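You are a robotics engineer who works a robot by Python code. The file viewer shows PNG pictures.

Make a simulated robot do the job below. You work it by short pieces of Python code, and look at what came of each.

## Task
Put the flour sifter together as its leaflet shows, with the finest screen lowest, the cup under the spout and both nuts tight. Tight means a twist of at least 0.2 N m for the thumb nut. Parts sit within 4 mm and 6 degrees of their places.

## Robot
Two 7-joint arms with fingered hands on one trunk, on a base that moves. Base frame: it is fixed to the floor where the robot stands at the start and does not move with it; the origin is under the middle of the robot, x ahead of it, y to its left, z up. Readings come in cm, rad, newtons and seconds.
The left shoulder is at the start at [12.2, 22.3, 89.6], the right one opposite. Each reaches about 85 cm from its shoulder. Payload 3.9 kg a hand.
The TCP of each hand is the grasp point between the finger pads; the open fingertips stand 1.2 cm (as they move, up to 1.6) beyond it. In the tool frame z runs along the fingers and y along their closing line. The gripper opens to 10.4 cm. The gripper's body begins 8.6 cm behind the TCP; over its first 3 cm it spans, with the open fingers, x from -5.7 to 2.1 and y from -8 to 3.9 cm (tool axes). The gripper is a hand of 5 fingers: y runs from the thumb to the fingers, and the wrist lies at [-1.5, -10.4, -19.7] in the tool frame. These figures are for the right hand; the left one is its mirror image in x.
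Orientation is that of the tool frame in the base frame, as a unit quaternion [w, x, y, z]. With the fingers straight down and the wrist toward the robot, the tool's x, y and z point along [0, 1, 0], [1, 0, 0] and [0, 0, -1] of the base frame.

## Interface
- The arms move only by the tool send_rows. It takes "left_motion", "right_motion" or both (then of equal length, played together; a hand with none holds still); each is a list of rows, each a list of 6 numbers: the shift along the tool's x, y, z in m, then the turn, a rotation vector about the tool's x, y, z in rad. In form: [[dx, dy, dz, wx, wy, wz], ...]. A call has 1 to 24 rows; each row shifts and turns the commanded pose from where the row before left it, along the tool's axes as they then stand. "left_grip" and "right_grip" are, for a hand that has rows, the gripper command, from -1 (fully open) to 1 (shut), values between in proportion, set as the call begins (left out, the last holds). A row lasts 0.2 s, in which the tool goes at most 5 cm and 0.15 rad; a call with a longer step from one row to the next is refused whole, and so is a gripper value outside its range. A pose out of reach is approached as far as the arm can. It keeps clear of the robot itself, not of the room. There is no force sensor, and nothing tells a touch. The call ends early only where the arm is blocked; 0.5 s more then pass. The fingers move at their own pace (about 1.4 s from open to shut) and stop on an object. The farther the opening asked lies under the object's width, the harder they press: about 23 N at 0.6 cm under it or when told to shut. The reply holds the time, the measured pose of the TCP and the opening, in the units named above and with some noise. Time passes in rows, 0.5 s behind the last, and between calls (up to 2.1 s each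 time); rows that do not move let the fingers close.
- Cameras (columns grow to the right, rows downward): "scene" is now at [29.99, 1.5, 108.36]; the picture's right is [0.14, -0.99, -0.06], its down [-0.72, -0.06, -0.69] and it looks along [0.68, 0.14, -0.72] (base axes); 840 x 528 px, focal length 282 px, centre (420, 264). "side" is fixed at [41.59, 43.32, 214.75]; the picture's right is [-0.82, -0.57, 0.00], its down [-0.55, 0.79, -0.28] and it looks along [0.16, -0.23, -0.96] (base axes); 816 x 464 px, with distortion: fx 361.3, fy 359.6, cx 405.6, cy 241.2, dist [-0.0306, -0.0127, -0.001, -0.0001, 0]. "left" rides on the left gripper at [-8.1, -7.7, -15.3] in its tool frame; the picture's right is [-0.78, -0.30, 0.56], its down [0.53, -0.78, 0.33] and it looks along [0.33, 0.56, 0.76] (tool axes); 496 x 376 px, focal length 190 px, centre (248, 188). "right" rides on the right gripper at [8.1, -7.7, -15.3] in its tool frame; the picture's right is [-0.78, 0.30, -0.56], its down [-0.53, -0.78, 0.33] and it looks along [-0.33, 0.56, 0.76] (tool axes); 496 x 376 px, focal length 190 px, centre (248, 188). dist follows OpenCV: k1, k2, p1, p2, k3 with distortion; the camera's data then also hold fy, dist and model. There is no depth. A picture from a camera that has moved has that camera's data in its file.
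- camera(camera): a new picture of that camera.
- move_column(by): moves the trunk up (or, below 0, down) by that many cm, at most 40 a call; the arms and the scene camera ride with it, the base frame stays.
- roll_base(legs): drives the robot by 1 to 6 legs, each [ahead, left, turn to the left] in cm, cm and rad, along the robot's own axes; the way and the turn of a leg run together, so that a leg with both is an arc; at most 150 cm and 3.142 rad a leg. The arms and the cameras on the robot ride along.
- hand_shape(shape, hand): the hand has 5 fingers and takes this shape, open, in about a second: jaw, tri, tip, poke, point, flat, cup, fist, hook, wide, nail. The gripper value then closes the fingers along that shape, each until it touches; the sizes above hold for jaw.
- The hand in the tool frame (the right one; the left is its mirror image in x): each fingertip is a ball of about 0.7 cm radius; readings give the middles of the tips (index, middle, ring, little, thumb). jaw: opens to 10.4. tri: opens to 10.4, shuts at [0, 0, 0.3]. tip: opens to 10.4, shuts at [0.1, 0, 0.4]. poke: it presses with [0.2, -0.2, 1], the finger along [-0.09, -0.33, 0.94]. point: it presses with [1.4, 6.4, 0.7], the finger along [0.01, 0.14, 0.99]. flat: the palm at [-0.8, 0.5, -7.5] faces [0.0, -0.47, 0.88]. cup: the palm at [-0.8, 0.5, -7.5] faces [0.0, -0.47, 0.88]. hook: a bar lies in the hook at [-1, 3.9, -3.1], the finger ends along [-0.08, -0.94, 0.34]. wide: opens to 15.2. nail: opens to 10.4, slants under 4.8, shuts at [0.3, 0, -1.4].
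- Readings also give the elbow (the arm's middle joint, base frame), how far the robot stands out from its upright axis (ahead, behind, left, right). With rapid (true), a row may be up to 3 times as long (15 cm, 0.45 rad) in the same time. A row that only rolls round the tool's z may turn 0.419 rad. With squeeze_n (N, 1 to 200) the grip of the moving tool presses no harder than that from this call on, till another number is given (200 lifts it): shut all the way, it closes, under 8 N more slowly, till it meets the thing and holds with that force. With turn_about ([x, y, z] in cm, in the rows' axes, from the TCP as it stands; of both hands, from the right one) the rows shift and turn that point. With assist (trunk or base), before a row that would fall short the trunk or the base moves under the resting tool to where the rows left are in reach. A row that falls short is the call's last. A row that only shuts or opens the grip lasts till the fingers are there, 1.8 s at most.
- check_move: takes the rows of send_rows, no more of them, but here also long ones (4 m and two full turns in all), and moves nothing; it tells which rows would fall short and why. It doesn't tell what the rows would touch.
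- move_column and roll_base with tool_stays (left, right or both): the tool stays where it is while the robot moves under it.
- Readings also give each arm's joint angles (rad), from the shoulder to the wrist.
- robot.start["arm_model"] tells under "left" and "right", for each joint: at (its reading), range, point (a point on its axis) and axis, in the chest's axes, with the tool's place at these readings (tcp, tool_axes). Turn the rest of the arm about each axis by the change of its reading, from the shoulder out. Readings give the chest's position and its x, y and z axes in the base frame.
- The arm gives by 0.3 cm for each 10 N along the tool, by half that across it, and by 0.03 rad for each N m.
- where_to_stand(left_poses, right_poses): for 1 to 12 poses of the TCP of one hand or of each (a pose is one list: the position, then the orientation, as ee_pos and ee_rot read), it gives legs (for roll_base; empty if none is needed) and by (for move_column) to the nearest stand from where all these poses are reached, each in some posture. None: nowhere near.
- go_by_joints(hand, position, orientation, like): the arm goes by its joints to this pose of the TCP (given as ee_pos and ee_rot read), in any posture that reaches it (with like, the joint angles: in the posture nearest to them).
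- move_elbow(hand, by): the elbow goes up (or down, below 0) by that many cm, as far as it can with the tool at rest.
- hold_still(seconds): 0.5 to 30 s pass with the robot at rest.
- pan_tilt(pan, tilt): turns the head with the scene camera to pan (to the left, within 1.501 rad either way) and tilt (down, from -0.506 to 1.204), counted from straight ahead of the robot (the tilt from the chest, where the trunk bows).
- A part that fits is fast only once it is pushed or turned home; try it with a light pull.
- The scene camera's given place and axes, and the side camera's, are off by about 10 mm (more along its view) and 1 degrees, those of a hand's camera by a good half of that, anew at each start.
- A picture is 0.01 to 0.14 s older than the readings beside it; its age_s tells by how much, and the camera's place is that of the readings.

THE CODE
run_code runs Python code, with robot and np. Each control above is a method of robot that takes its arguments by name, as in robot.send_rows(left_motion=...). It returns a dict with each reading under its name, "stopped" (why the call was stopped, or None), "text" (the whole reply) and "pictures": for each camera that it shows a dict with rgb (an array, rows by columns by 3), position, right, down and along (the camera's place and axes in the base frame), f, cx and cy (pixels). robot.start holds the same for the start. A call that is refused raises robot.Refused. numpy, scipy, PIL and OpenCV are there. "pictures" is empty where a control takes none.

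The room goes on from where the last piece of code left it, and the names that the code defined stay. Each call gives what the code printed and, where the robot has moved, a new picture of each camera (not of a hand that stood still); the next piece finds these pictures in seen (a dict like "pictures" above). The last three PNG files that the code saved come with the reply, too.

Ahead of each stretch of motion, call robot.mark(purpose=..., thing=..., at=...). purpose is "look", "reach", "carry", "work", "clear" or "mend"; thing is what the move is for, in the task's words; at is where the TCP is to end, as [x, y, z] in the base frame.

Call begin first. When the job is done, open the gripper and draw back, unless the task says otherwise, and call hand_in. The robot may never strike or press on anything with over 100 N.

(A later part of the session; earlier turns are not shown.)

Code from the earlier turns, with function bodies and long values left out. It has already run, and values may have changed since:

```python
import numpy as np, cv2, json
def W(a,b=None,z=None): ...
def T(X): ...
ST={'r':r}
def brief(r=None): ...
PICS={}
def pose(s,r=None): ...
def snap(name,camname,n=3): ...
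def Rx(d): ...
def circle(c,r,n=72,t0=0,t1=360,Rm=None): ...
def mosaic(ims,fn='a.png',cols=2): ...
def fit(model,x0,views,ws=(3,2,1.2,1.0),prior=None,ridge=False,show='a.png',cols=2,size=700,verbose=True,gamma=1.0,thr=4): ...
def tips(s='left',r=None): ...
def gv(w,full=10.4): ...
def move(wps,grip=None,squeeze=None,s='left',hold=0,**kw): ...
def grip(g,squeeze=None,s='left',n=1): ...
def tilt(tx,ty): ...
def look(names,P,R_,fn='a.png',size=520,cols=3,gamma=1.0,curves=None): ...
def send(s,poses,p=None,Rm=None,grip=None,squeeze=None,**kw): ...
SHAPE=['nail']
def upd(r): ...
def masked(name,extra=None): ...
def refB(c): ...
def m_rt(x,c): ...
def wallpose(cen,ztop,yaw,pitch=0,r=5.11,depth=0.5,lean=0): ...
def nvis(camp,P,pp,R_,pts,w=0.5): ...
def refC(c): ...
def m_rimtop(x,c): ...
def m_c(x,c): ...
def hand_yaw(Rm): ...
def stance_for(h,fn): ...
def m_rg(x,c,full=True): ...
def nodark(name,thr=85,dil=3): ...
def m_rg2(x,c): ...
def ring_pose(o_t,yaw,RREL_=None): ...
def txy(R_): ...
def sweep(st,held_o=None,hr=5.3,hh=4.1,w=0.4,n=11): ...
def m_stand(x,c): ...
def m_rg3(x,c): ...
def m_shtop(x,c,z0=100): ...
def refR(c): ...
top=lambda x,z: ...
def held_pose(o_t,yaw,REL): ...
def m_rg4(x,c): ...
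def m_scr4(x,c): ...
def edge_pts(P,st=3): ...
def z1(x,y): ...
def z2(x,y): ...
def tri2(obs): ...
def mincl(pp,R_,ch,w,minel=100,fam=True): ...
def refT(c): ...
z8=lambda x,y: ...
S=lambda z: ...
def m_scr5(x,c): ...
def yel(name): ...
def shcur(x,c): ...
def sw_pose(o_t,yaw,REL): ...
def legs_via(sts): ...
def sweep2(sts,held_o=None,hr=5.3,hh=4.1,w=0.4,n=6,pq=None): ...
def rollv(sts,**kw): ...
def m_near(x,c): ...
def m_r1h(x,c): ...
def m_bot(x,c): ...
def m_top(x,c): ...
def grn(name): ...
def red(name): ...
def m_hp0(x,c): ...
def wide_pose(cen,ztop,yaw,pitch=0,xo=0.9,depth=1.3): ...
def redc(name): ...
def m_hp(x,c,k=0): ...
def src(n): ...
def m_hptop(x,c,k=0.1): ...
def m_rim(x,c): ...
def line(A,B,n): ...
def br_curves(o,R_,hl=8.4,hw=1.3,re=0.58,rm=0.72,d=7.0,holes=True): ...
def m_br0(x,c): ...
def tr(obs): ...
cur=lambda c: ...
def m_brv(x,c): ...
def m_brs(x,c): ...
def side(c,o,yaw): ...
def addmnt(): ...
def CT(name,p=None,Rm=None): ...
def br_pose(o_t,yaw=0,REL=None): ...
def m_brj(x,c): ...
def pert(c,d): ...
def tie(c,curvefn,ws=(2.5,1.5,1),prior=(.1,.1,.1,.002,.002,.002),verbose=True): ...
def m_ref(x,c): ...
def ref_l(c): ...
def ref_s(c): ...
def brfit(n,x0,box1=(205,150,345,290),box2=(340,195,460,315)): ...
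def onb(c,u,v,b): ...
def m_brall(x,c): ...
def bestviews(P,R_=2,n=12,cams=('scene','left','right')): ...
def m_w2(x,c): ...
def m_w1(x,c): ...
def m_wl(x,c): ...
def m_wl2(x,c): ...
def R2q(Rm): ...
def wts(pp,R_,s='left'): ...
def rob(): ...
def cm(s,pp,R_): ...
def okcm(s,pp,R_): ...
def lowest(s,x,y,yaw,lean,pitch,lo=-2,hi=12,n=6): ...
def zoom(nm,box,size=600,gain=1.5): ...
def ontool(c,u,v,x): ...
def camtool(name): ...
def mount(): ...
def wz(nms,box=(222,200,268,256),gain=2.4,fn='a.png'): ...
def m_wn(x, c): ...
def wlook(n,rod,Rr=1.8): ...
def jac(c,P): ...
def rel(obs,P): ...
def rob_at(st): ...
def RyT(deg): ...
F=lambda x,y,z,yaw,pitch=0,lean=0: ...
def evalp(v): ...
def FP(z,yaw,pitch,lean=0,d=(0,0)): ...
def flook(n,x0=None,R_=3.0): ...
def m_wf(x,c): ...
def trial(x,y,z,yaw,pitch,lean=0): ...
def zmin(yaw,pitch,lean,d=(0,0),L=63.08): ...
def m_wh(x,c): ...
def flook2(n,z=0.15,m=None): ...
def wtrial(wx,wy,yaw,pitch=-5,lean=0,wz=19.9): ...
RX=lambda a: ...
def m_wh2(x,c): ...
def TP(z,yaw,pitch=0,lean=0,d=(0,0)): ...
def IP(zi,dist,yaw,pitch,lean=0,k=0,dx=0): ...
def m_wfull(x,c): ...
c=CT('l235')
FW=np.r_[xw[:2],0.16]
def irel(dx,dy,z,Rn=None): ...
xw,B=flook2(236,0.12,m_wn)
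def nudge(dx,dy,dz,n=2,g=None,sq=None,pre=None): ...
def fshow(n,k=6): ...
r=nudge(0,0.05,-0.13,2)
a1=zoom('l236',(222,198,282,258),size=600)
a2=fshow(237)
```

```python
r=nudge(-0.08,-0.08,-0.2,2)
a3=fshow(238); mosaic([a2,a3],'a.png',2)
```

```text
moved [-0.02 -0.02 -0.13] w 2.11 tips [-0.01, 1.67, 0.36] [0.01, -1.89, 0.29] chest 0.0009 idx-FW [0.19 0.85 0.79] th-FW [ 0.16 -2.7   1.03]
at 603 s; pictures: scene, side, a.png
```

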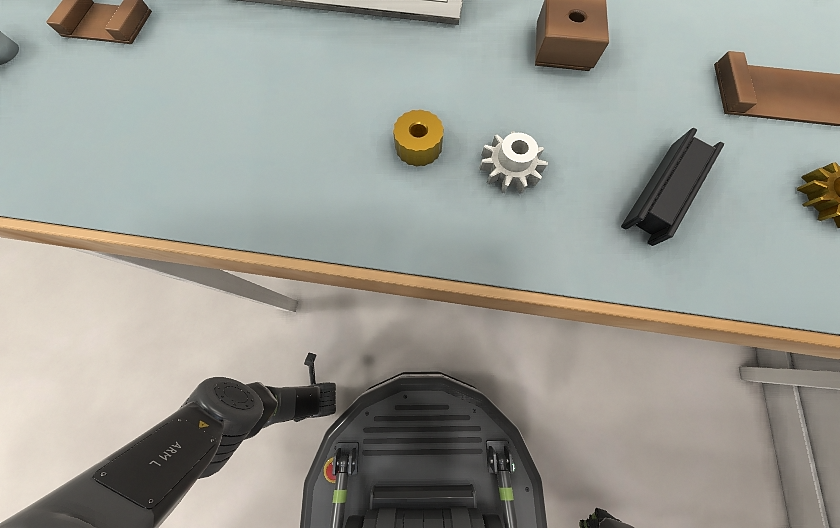

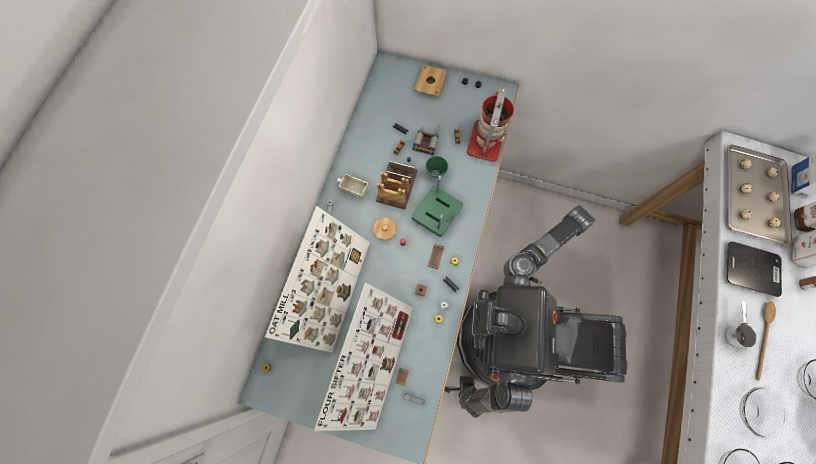

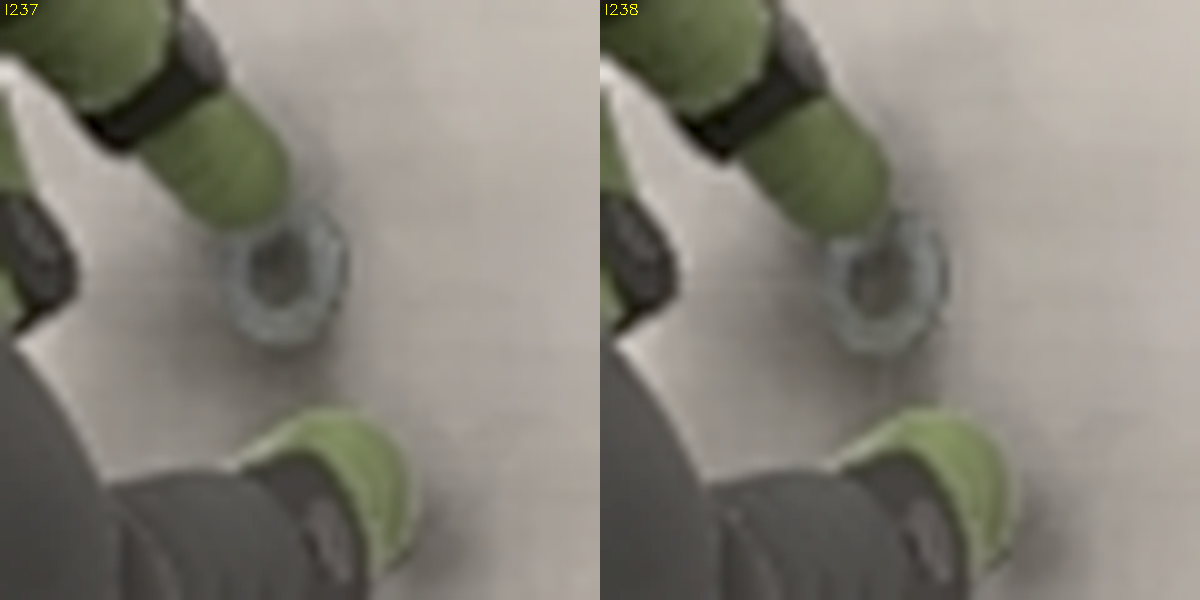

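```python
r=nudge(0,0.25,-0.06,2)
a4=fshow(239); mosaic([a3,a4],'a.png',2)
```

```text
moved [0.03 0.09 0.  ] w 2.16 tips [0.0, 1.54, 0.33] [0.01, -1.89, 0.29] chest 0.001 idx-FW [0.21 0.82 0.83] th-FW [ 0.2  -2.61  1.03]
at 603 s; pictures: scene, side, a.png
```

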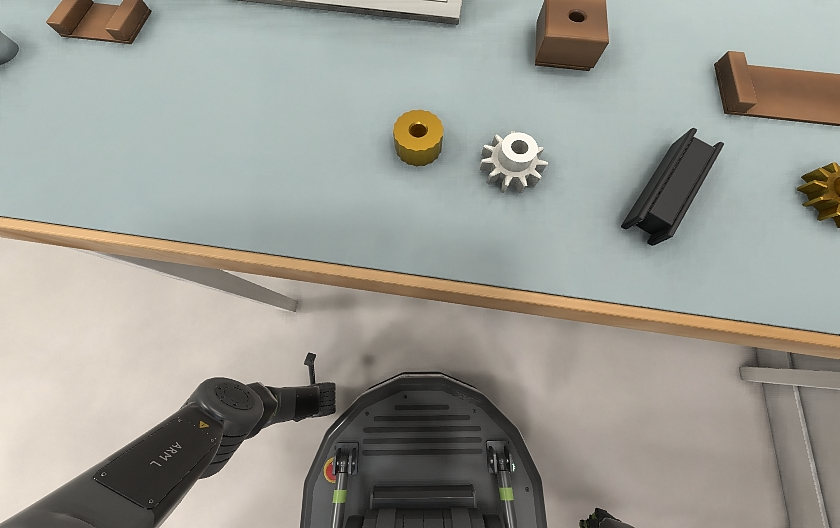

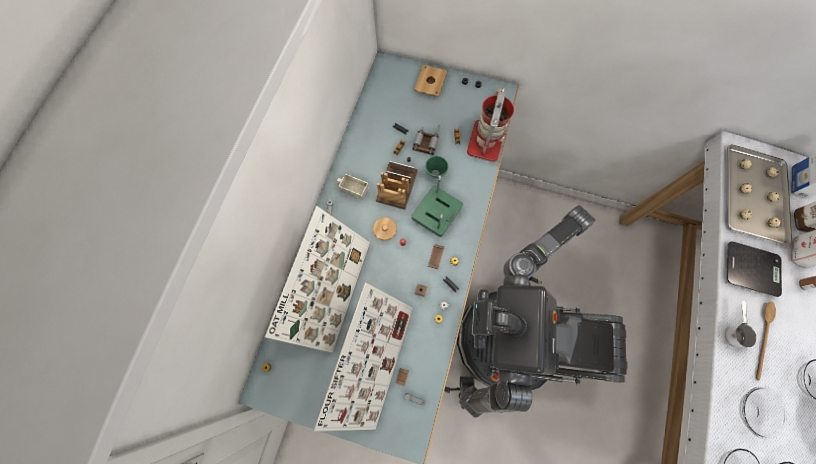

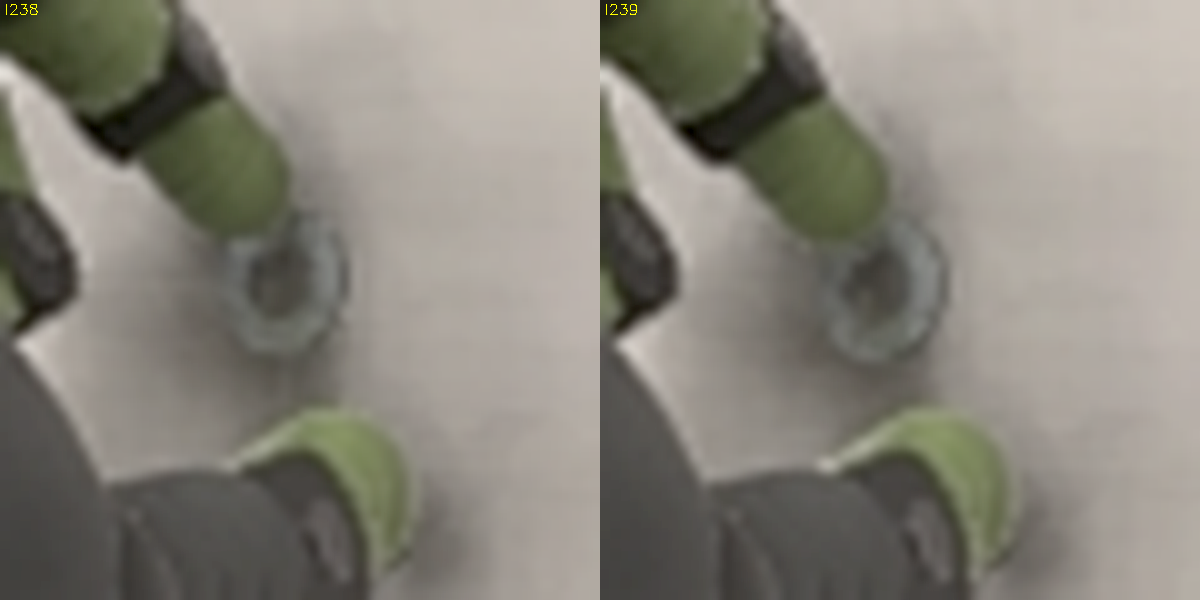

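```python
r=nudge(0,0.35,-0.03,2)
a5=fshow(240); mosaic([a4,a5],'a.png',2)
```

```text
moved [-0.1   0.27  0.  ] w 2.05 tips [-0.11, 1.5, 0.41] [0.01, -1.89, 0.29] chest 0.0011 idx-FW [0.22 1.04 0.74] th-FW [ 0.1  -2.34  1.04]
at 604 s; pictures: scene, side, a.png
```

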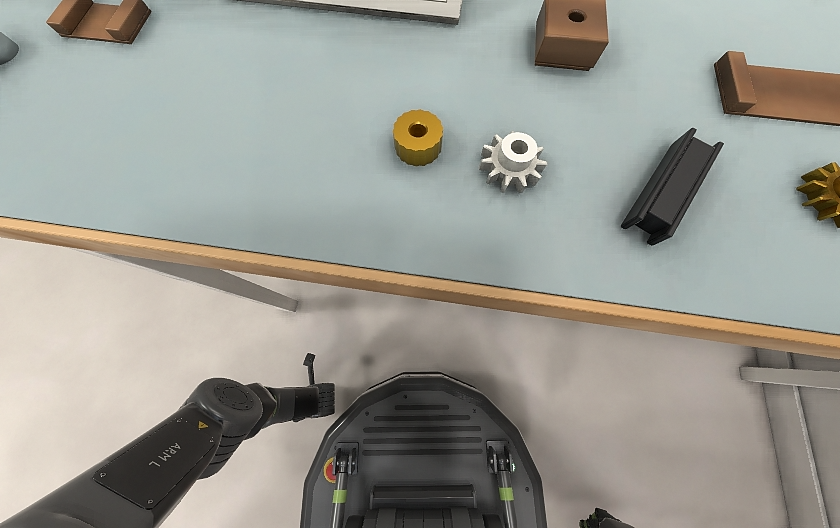

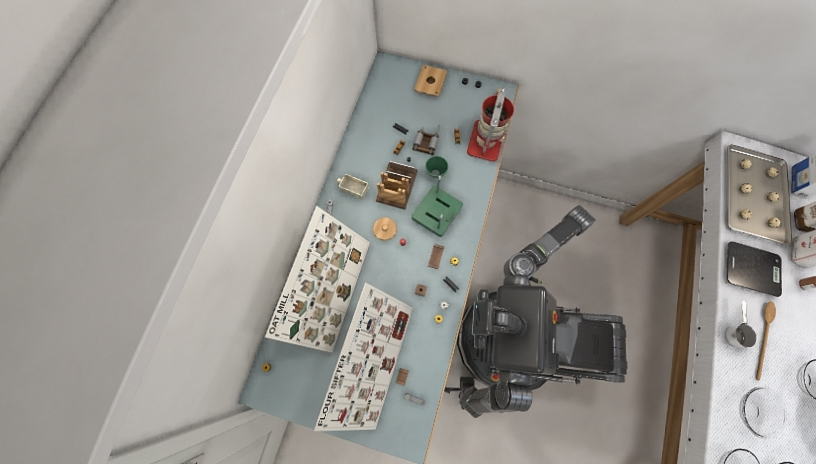

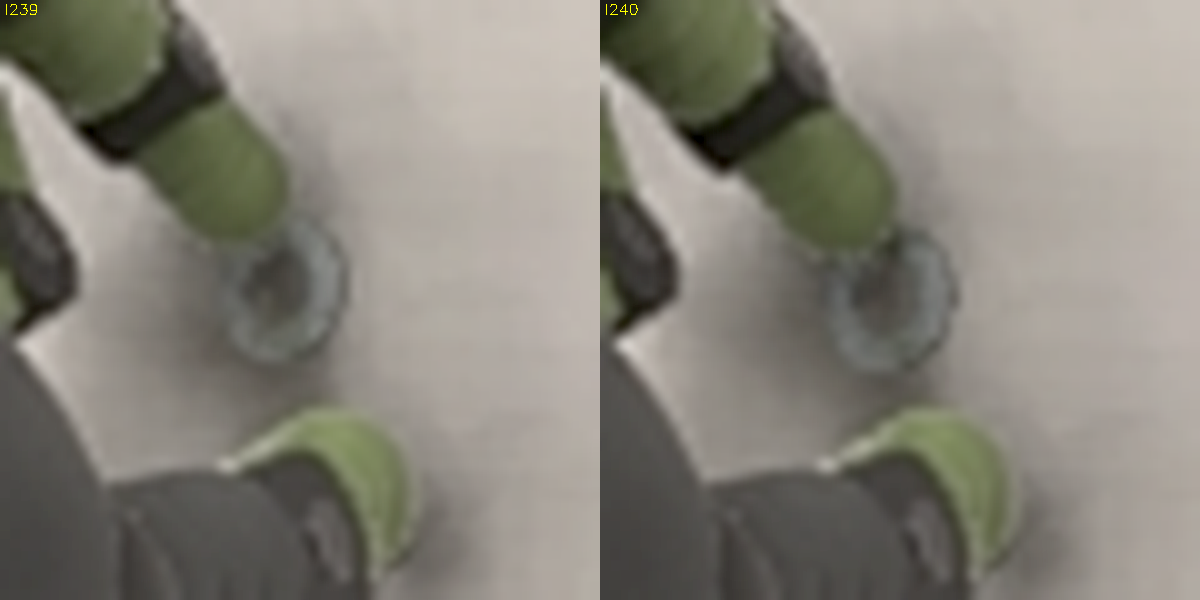

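```python
def m_wt(x,c):
    o=x[:3]; R_=tilt(x[3],x[4]); p_,Rm_=c['tool']; y=R_.T@Rm_[:,1]; a0=np.degrees(np.arctan2(y[1],y[0]))
    return [circle(o,0.8,26,a0+50,a0+320,R_),circle(o,0.42,18,a0+50,a0+320,R_)]
p,Rm=pose('left'); y=Rm[:,1]*[1,1,0]; y/=np.linalg.norm(y); B=np.array([np.cross(y,[0,0,1]),y,[0,0,1]])
c=CT('l240'); c['tool']=(p,Rm)
x1=fit(m_wt,np.r_[FW[:2]+0.1*y[:2]+0.1*B[0,:2],0.12,0,0],[c],ws=(3,2,1.2,1),prior=[.5,.5,.001,.01,.01],show=None,thr=1.5)
x2=fit(m_wt,x1,[c],ws=(2,1.2,1),prior=[.5,.5,.2,20,20],show=None,thr=1.5)
print(B@(x1[:3]-FW),B@(tips()[0]-x1[:3])); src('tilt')
look([c],x1[:3],1.8,size=900,cols=1,gamma=0.6,curves=lambda c:[k for k in m_wt(x1,c)]+[tips()[[0,4]]])
```

```text
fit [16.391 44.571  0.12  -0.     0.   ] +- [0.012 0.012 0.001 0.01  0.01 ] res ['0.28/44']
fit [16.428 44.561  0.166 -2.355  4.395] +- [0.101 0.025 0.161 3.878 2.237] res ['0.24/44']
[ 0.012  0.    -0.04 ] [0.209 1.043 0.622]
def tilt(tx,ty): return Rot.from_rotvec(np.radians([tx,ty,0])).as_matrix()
at 604 s; pictures: a.png
```

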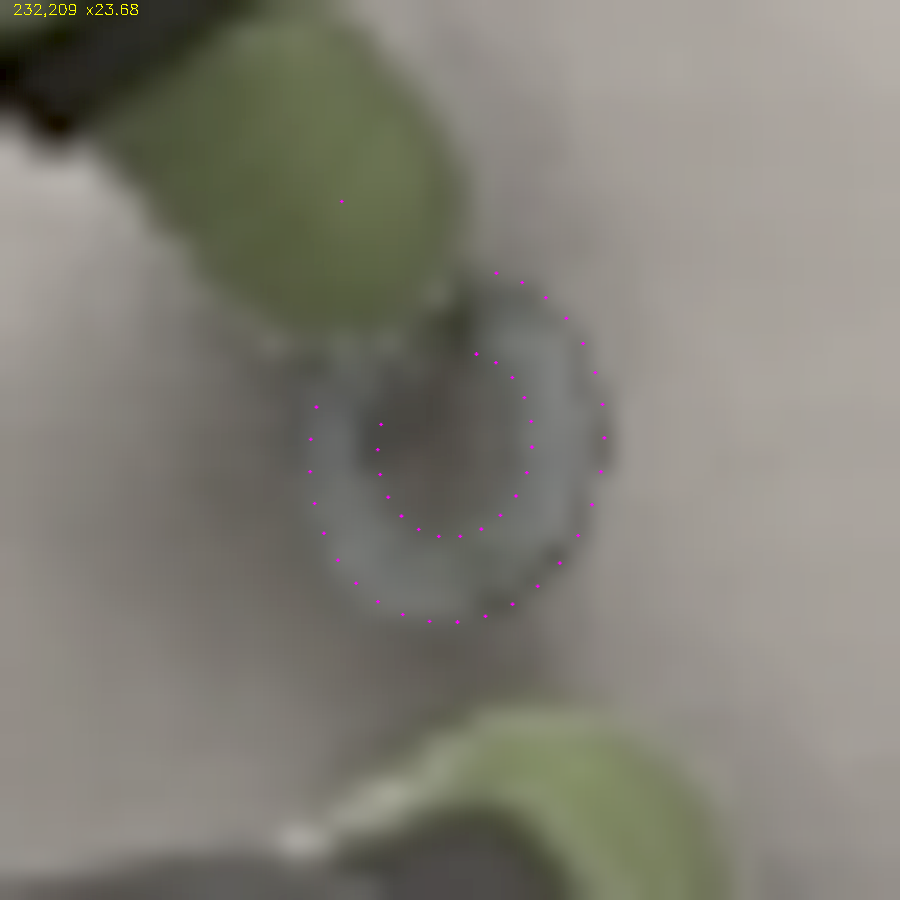

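```python
r=nudge(0,0.35,0.0,2)
a6=fshow(241); mosaic([a5,a6],'a.png',2)
```

```text
moved [0.06 0.16 0.09] w 2.02 tips [-0.06, 1.5, 0.42] [0.01, -1.89, 0.29] chest 0.0012 idx-FW [0.23 1.21 0.82] th-FW [ 0.16 -2.17  1.13]
at 605 s; pictures: scene, side, a.png
```

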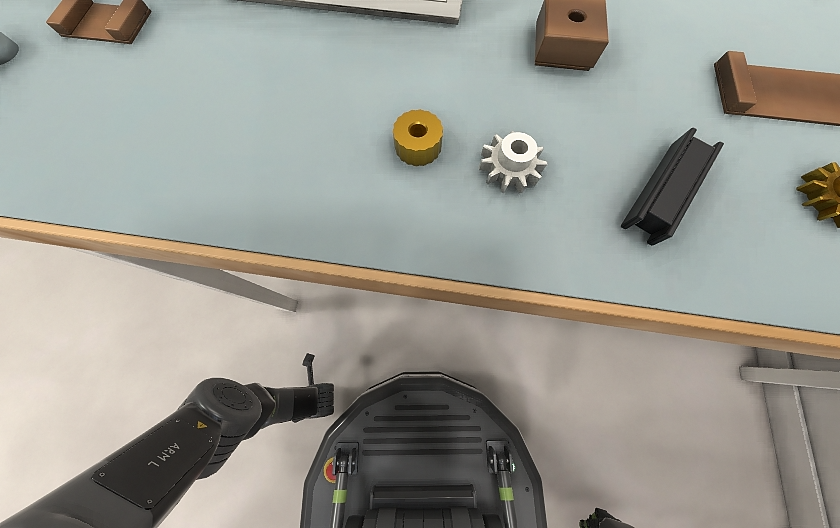

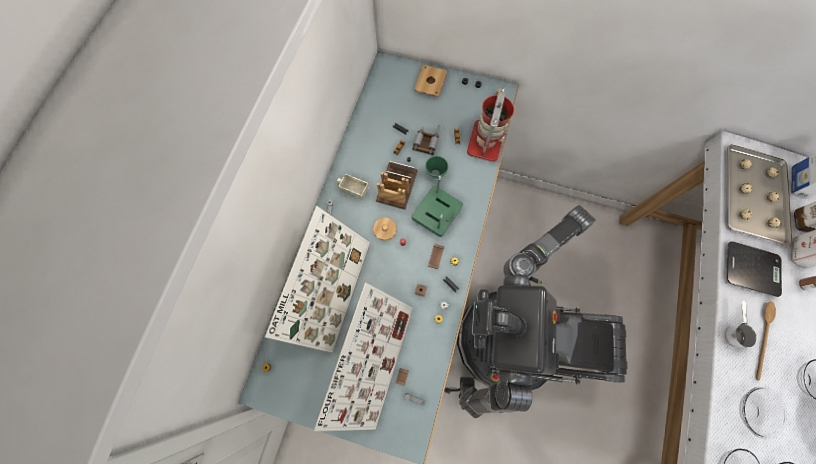

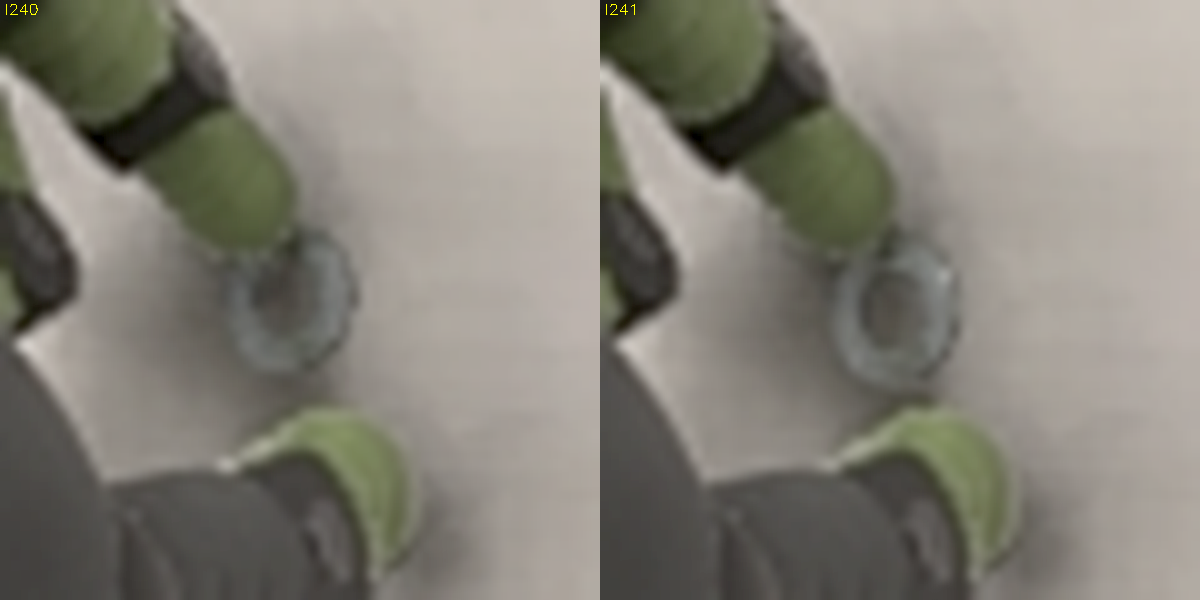

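```python
r=nudge(0,0.35,0.0,2)
a7=fshow(242); mosaic([a6,a7],'a.png',2)
```

```text
moved [ 0.09  0.24 -0.06] w 2.16 tips [-0.08, 1.8, 0.41] [0.01, -1.89, 0.29] chest 0.0014 idx-FW [0.34 1.75 0.75] th-FW [ 0.25 -1.93  1.07]
at 606 s; pictures: scene, side, a.png
```

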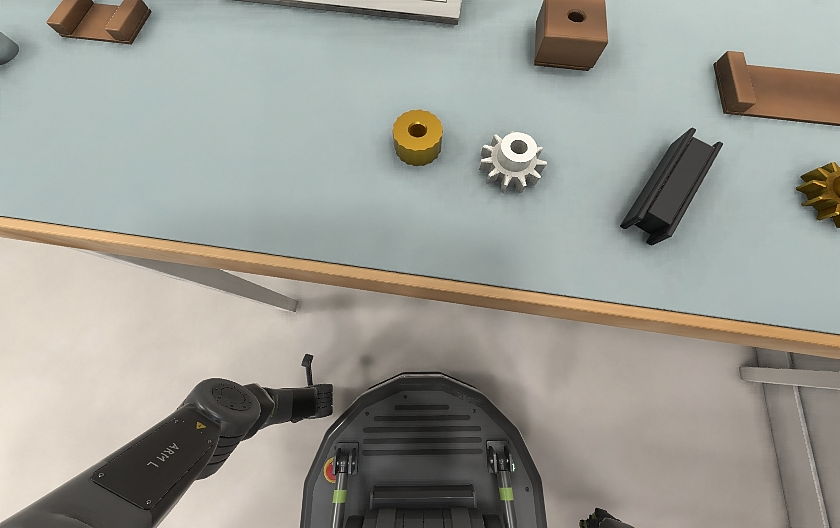

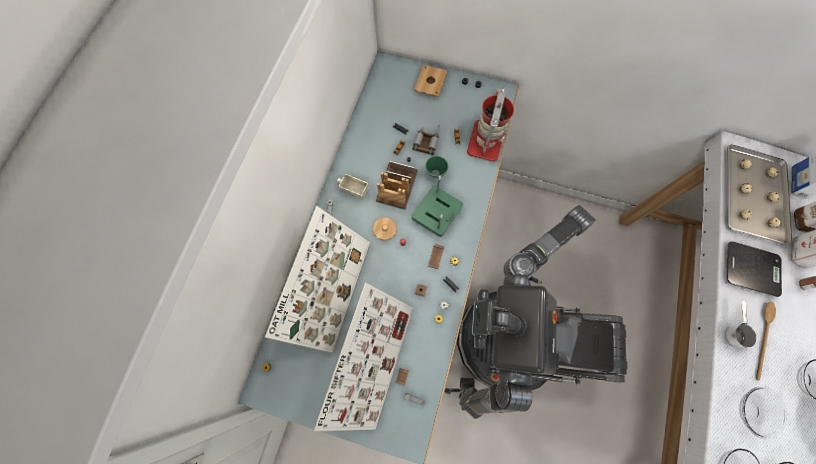

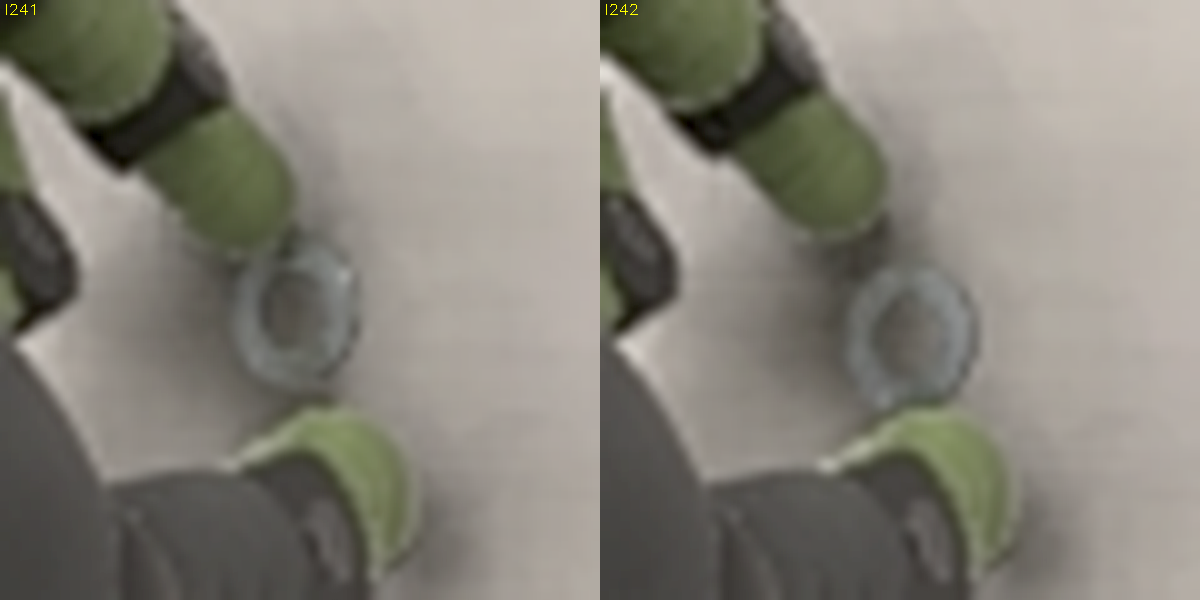

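```python
p,Rm=pose('left'); c=CT('l242'); c['tool']=(p,Rm)
x1=fit(m_wfull,np.r_[FW[:2],0.12,0,0],[c],ws=(3,2,1.2,1),prior=[.5,.5,.001,.01,.01],show=None,thr=1.5); print(B@(x1[:3]-FW))
print(PICS['l216'].keys())
for n in (213,214,215,216,217):
    q=PICS['l%d'%n]; mp,mR=mount(); Rc=np.array([q['right'],q['down'],q['along']]).T; Rt=Rc@mR.T; print(n,(np.array(q['position'])-Rt@mp).round(2),np.degrees(np.arcsin(Rt[2,1])).round(1))
mosaic([zoom('l%d'%n,(222,198,282,258),size=600) for n in (215,216,217)],'a.png',3)
```

```text
fit [16.65  44.579  0.12   0.     0.   ] +- [0.011 0.011 0.001 0.01  0.01 ] res ['0.32/48']
[ 0.25  -0.104 -0.04 ]
dict_keys(['position', 'right', 'down', 'along', 'f', 'cx', 'cy', 'age_s', 'rgb', 'cam', 'gray'])
213 [ 1.3  47.78  1.98] -0.1
214 [ 1.22 47.84  1.21] 0.2
215 [ 1.29 47.82  1.06] 0.2
216 [ 1.55 47.52  1.14] -0.5
217 [ 1.35 47.74  2.05] 0.2
at 606 s; pictures: a.png
```

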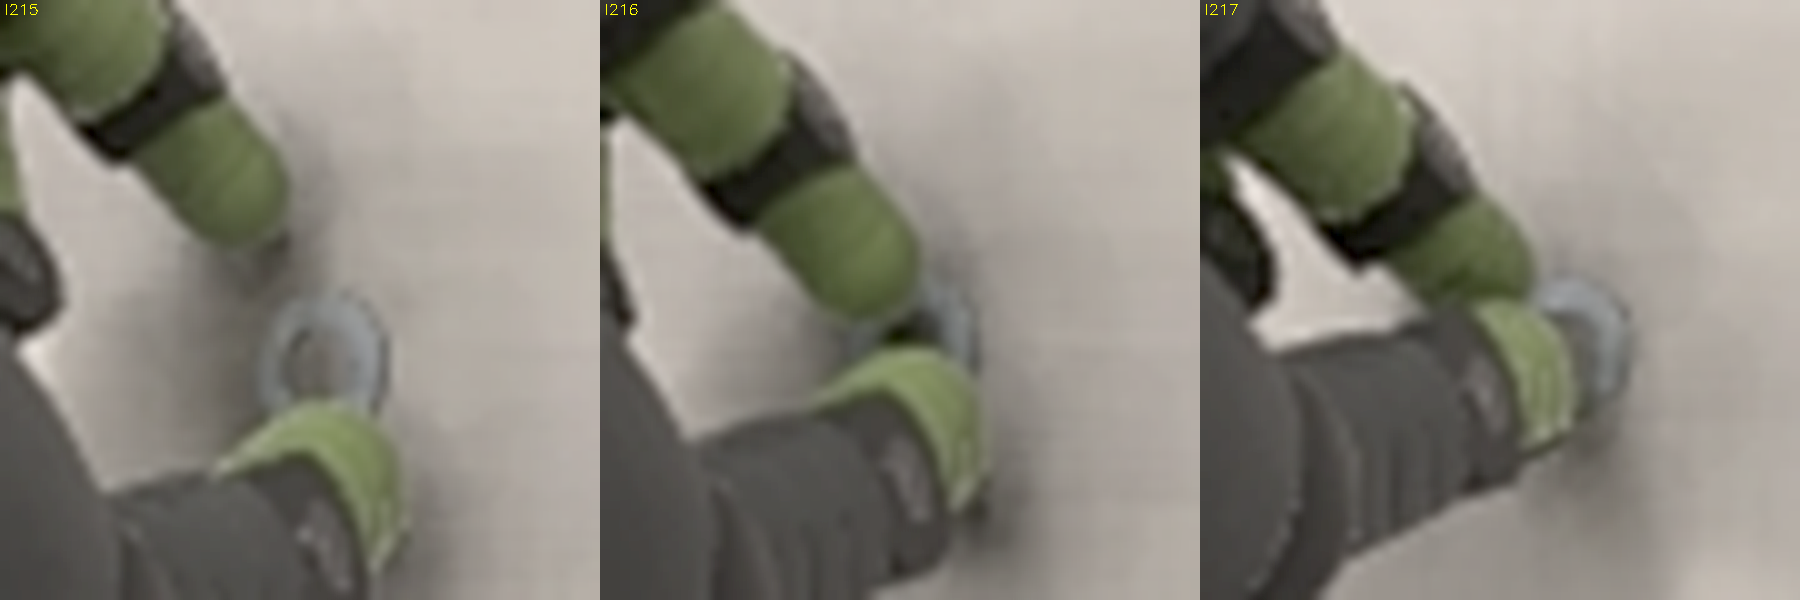

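```python
FW=np.r_[(FW[:2]+x1[:2])/2,0.16]
r=move([TP(1.9,106,0)],v=0.6,w=0.03)
r=upd(robot.hand_shape(shape='tri',hand='left')); SHAPE[0]='tri'
r=move([TP(1.5,106,0)],grip=gv(1.0),squeeze=8,v=0.2,hold=5)
brief(); print(r['left_fingertips'])
snap('l243','left',6); p,Rm=pose('left'); c=CT('l243'); c['tool']=(p,Rm)
look([c],FW+[0,0,0.8],3,size=900,cols=1,gamma=0.6,curves=lambda c:[circle(FW,0.8,30),tips()[[0,1,4]]])
```

```text
t 610.5 robot a,b [2.454 7.794] h 0.477 trunk [-0.1, 39.1] out [35.5, 46.7, 39.2, 53.2] head [-0.002, 0.749]
  left T [16.426 44.49   1.81 ] w 0.89 tri q [0.803, 0.255, -2.227, 0.602, -2.374, 0.852, 0.199] elbowT [20.171 39.651 51.49 ]
  right T [  3.163 -21.96   34.48 ] w 10.37 jaw q [-1.028, 0.782, -0.103, 2.251, -0.003, -0.824, 1.056] elbowT [  1.395 -38.37   80.3  ]
[[-0.88, 1.23, 0.39], [0.86, 1.24, 0.38], [2.45, -0.71, -5.53], [3.6, -0.74, -6.19], [-0.02, -1.29, 0.31]]
at 610 s; pictures: scene, left, side, a.png
```

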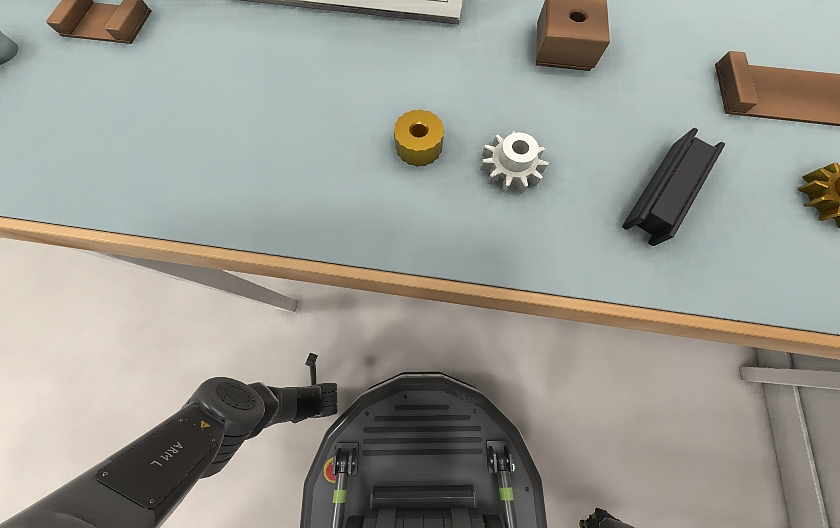

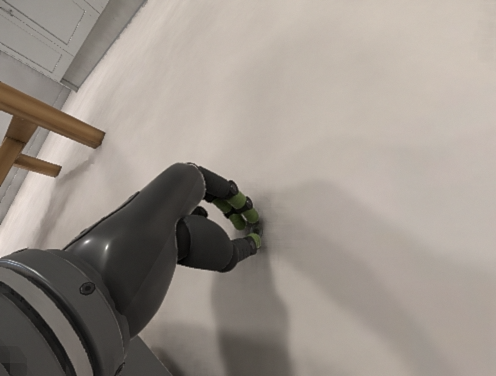

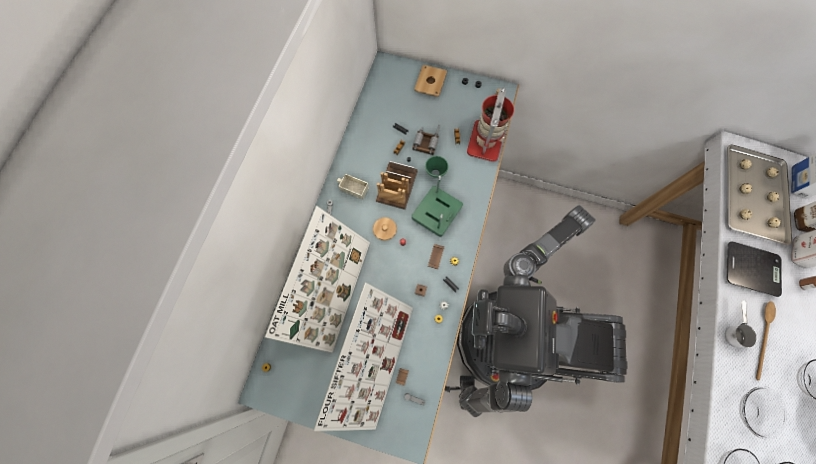

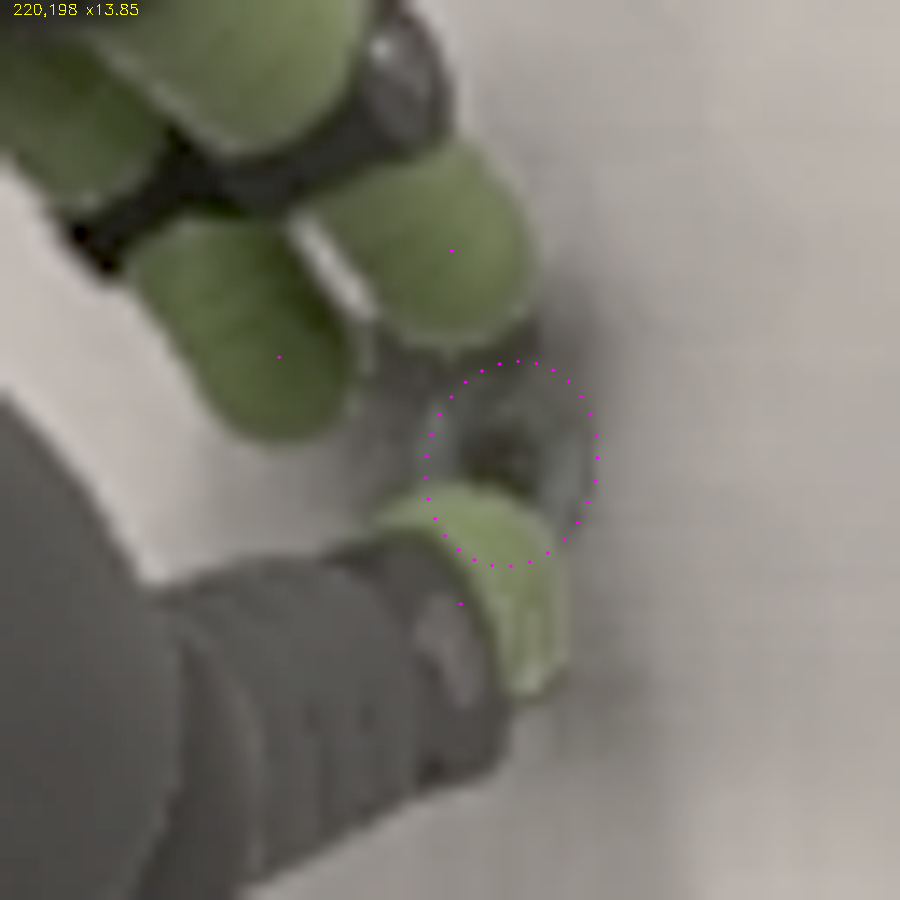

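```python
r=grip(1,squeeze=10)
a1=fshow(244); mosaic([a1],'a.png',1); print(r['time'])
```

```text
width 0.02 [[-0.91, 0.38, 0.4], [0.87, 0.5, 0.32], [2.55, -0.66, -5.73], [3.61, -0.85, -6.37], [0.02, -0.28, 0.22]]
611.6
at 612 s; pictures: scene, left, side, a.png
```

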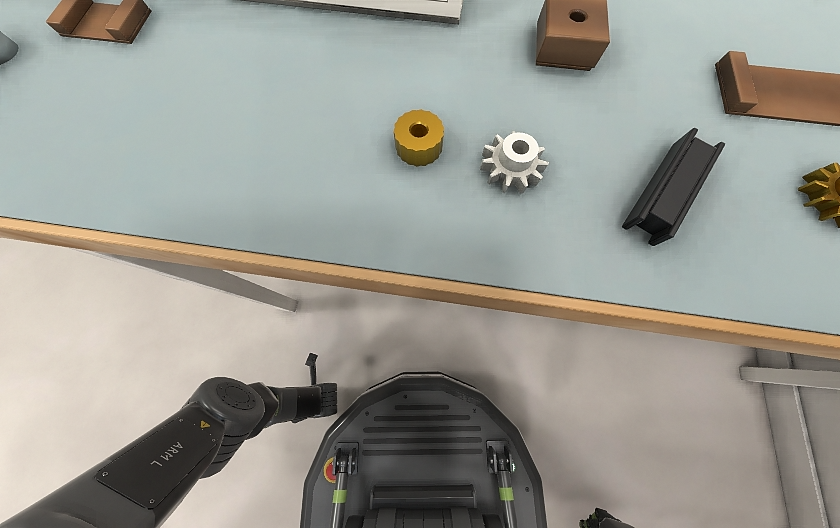

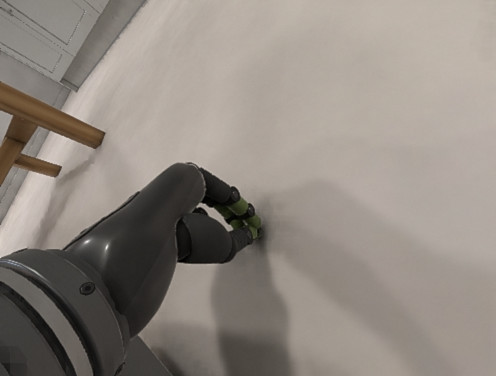

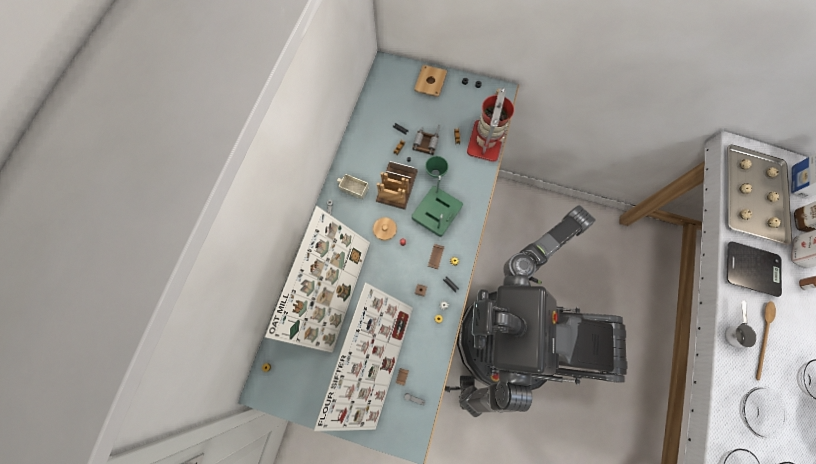

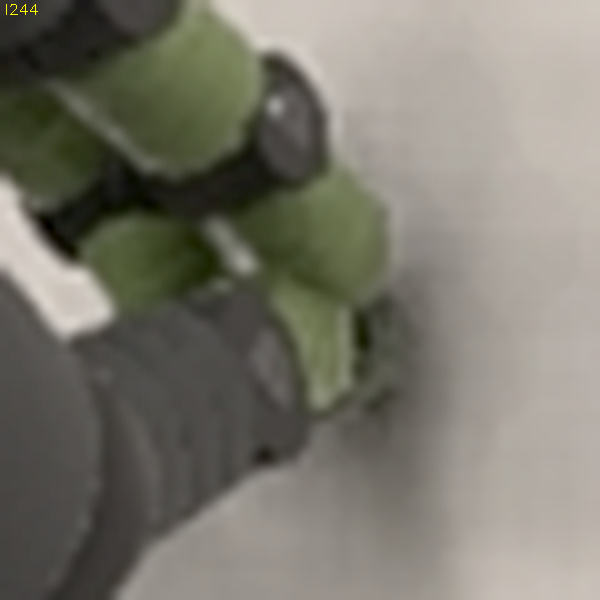

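```python
r=grip(gv(1.0),squeeze=5)
p,Rm=pose('left'); print(p,np.degrees(np.arcsin(Rm[2,:2])))
c=CT('l243'); 
y=Rm[:,1]*[1,1,0]; y/=np.linalg.norm(y); B=np.array([np.cross(y,[0,0,1]),y,[0,0,1]])
tgt=np.r_[FW[:2],1.38]+0.0*B[0]-0.05*B[1]
r=move([(tgt,TP(1,106,0)[1])],v=0.2,hold=2)
print(pose('left')[0],np.degrees(np.arcsin(pose('left')[1][2,:2])),r['left_fingertips'],r['chest axes'][1][2])
snap('l245','left',8); p,Rm=pose('left'); c=CT('l245'); c['tool']=(p,Rm)
look([c],FW+[0,0,0.5],2.2,size=900,cols=1,gamma=0.5,curves=lambda c:[circle(FW-[0,0,0.04],0.8,30),circle(FW-[0,0,0.04],0.42,20),tips()[[0,1,4]]]); print((tips()[[0,1,4]]-FW*[1,1,0])@B.T)
```

```text
width 1.02 [[-0.93, 1.15, 0.44], [0.91, 1.18, 0.41], [2.54, -0.74, -5.55], [3.6, -0.77, -6.2], [-0.01, -1.3, 0.27]]
[16.426 44.49   1.81 ] [0. 0.]
[16.527 44.509  1.46 ] [0. 0.] [[-0.93, 1.15, 0.44], [0.91, 1.18, 0.41], [2.54, -0.74, -5.55], [3.6, -0.77, -6.2], [-0.01, -1.3, 0.27]] 0.0006
[[ 0.907  1.093  1.02 ]
 [-0.933  1.111  1.05 ]
 [ 0.003 -1.363  1.19 ]]
at 614 s; pictures: scene, left, side, a.png
```

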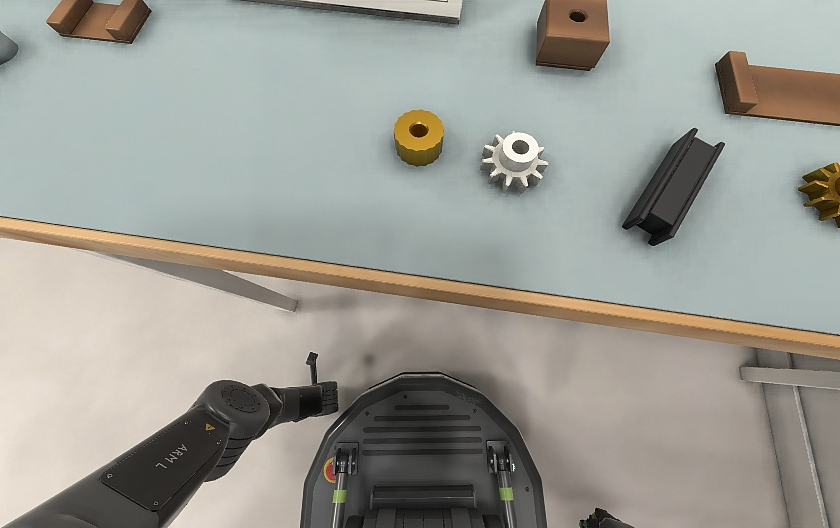

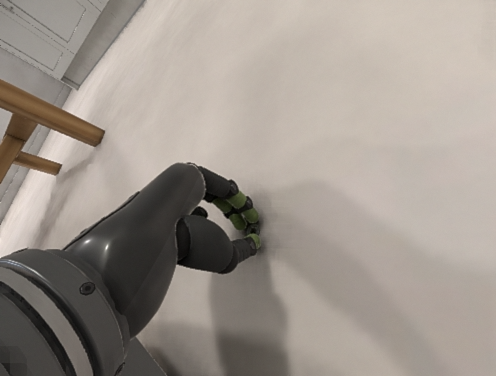

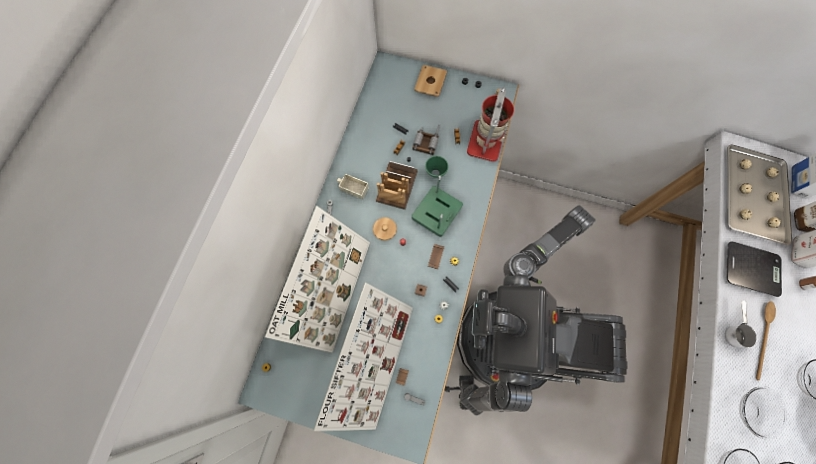

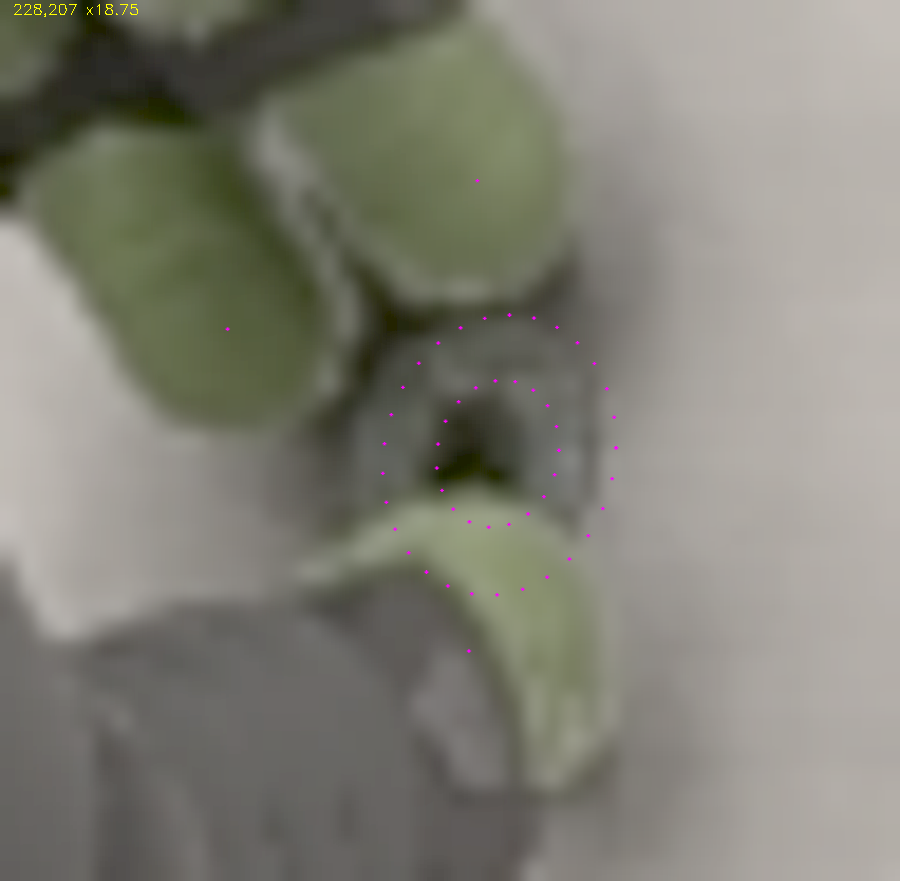

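```python
FW=FW-0.14*B[0]
r=nudge(0,0,0,1,pre=[(-0.14,0,-0.15,2)])
print(pose('left')[0])
def tshow(n,R_=2.2):
    snap('l%d'%n,'left',8); p,Rm=pose('left'); c=CT('l%d'%n); c['tool']=(p,Rm)
    look([c],FW+[0,0,0.5],R_,size=700,cols=1,gamma=0.5,curves=lambda c:[circle(FW-[0,0,0.04],0.8,30),circle(FW-[0,0,0.04],0.42,20),tips()[[0,1,4]]]); print(((tips()[[0,1,4]]-FW*[1,1,0])@B.T).round(2).tolist(),'TCP z',p[2],'tilt',np.degrees(np.arcsin(Rm[2,:2])).round(1))
tshow(246)
```

```text
moved [-0.21  0.02 -0.17] w 1.03 tips [-0.93, 1.15, 0.44] [-0.01, -1.3, 0.27] chest 0.0007 idx-FW [0.85 1.1  0.85] th-FW [-0.07 -1.35  1.02]
[16.335 44.436  1.29 ]
[[0.84, 1.11, 0.85], [-1.0, 1.13, 0.88], [-0.06, -1.35, 1.02]] TCP z 1.29 tilt [ 0.1 -0.1]
at 615 s; pictures: scene, side, a.png
```

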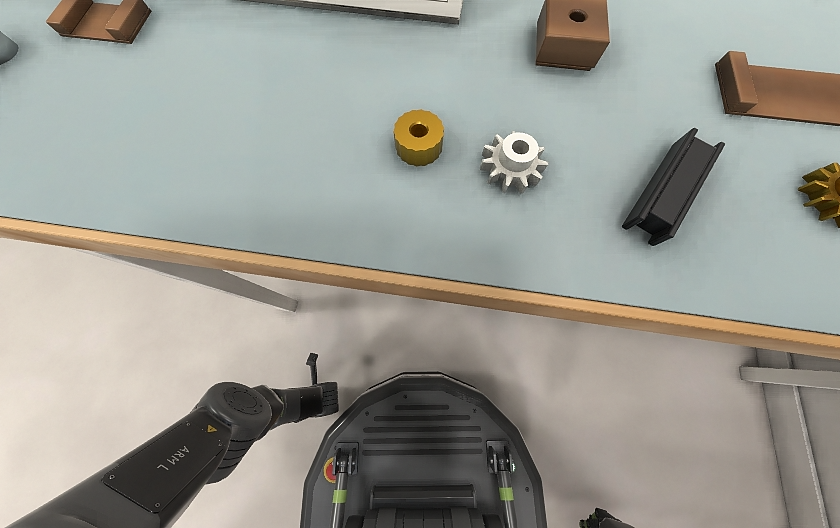

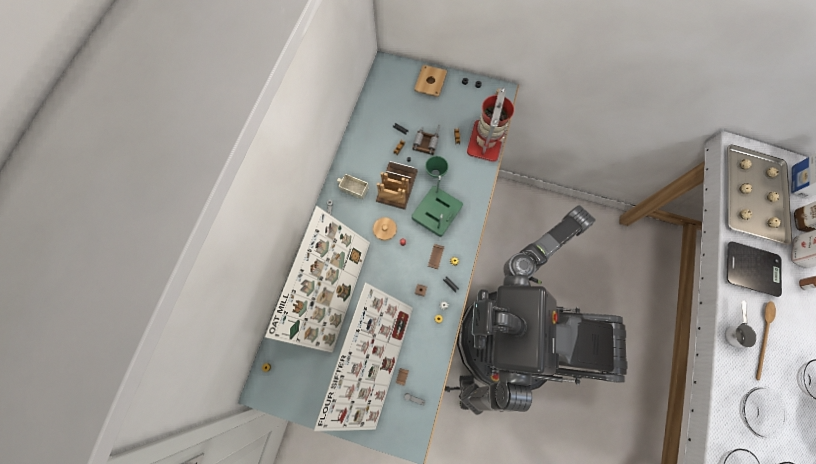

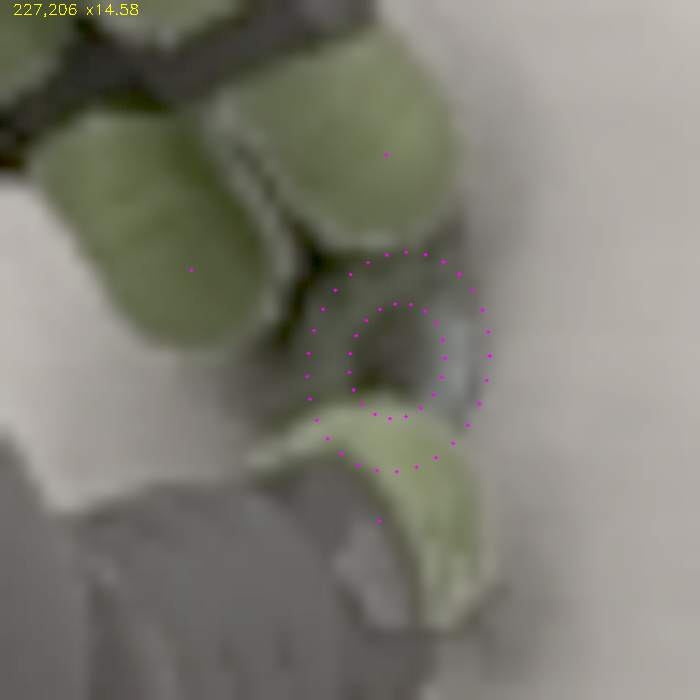

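```python
p,Rm=pose('left'); Rn=Rm@Rx(-3); print(np.degrees(np.arcsin(Rn[2,1])))
o=p+Rm@np.array([0,0,1.15]); pn=o-Rn@np.array([0,0,1.15])+0.04*B[0]+[0,0,-0.06]
r=move([(pn,Rn)],w=0.03,hold=2)
print(r['left_fingertips'],r['chest axes'][1][2]); tshow(247)
```

```text
2.9359295194591644
[[-0.93, 1.15, 0.44], [0.91, 1.18, 0.41], [2.54, -0.74, -5.55], [3.6, -0.77, -6.2], [-0.04, -1.27, 0.33]] 0.0011
[[1.07, 1.04, 0.88], [-0.77, 1.05, 0.92], [0.2, -1.39, 0.88]] TCP z 1.27 tilt [0.  2.7]
at 616 s; pictures: scene, side, a.png
```

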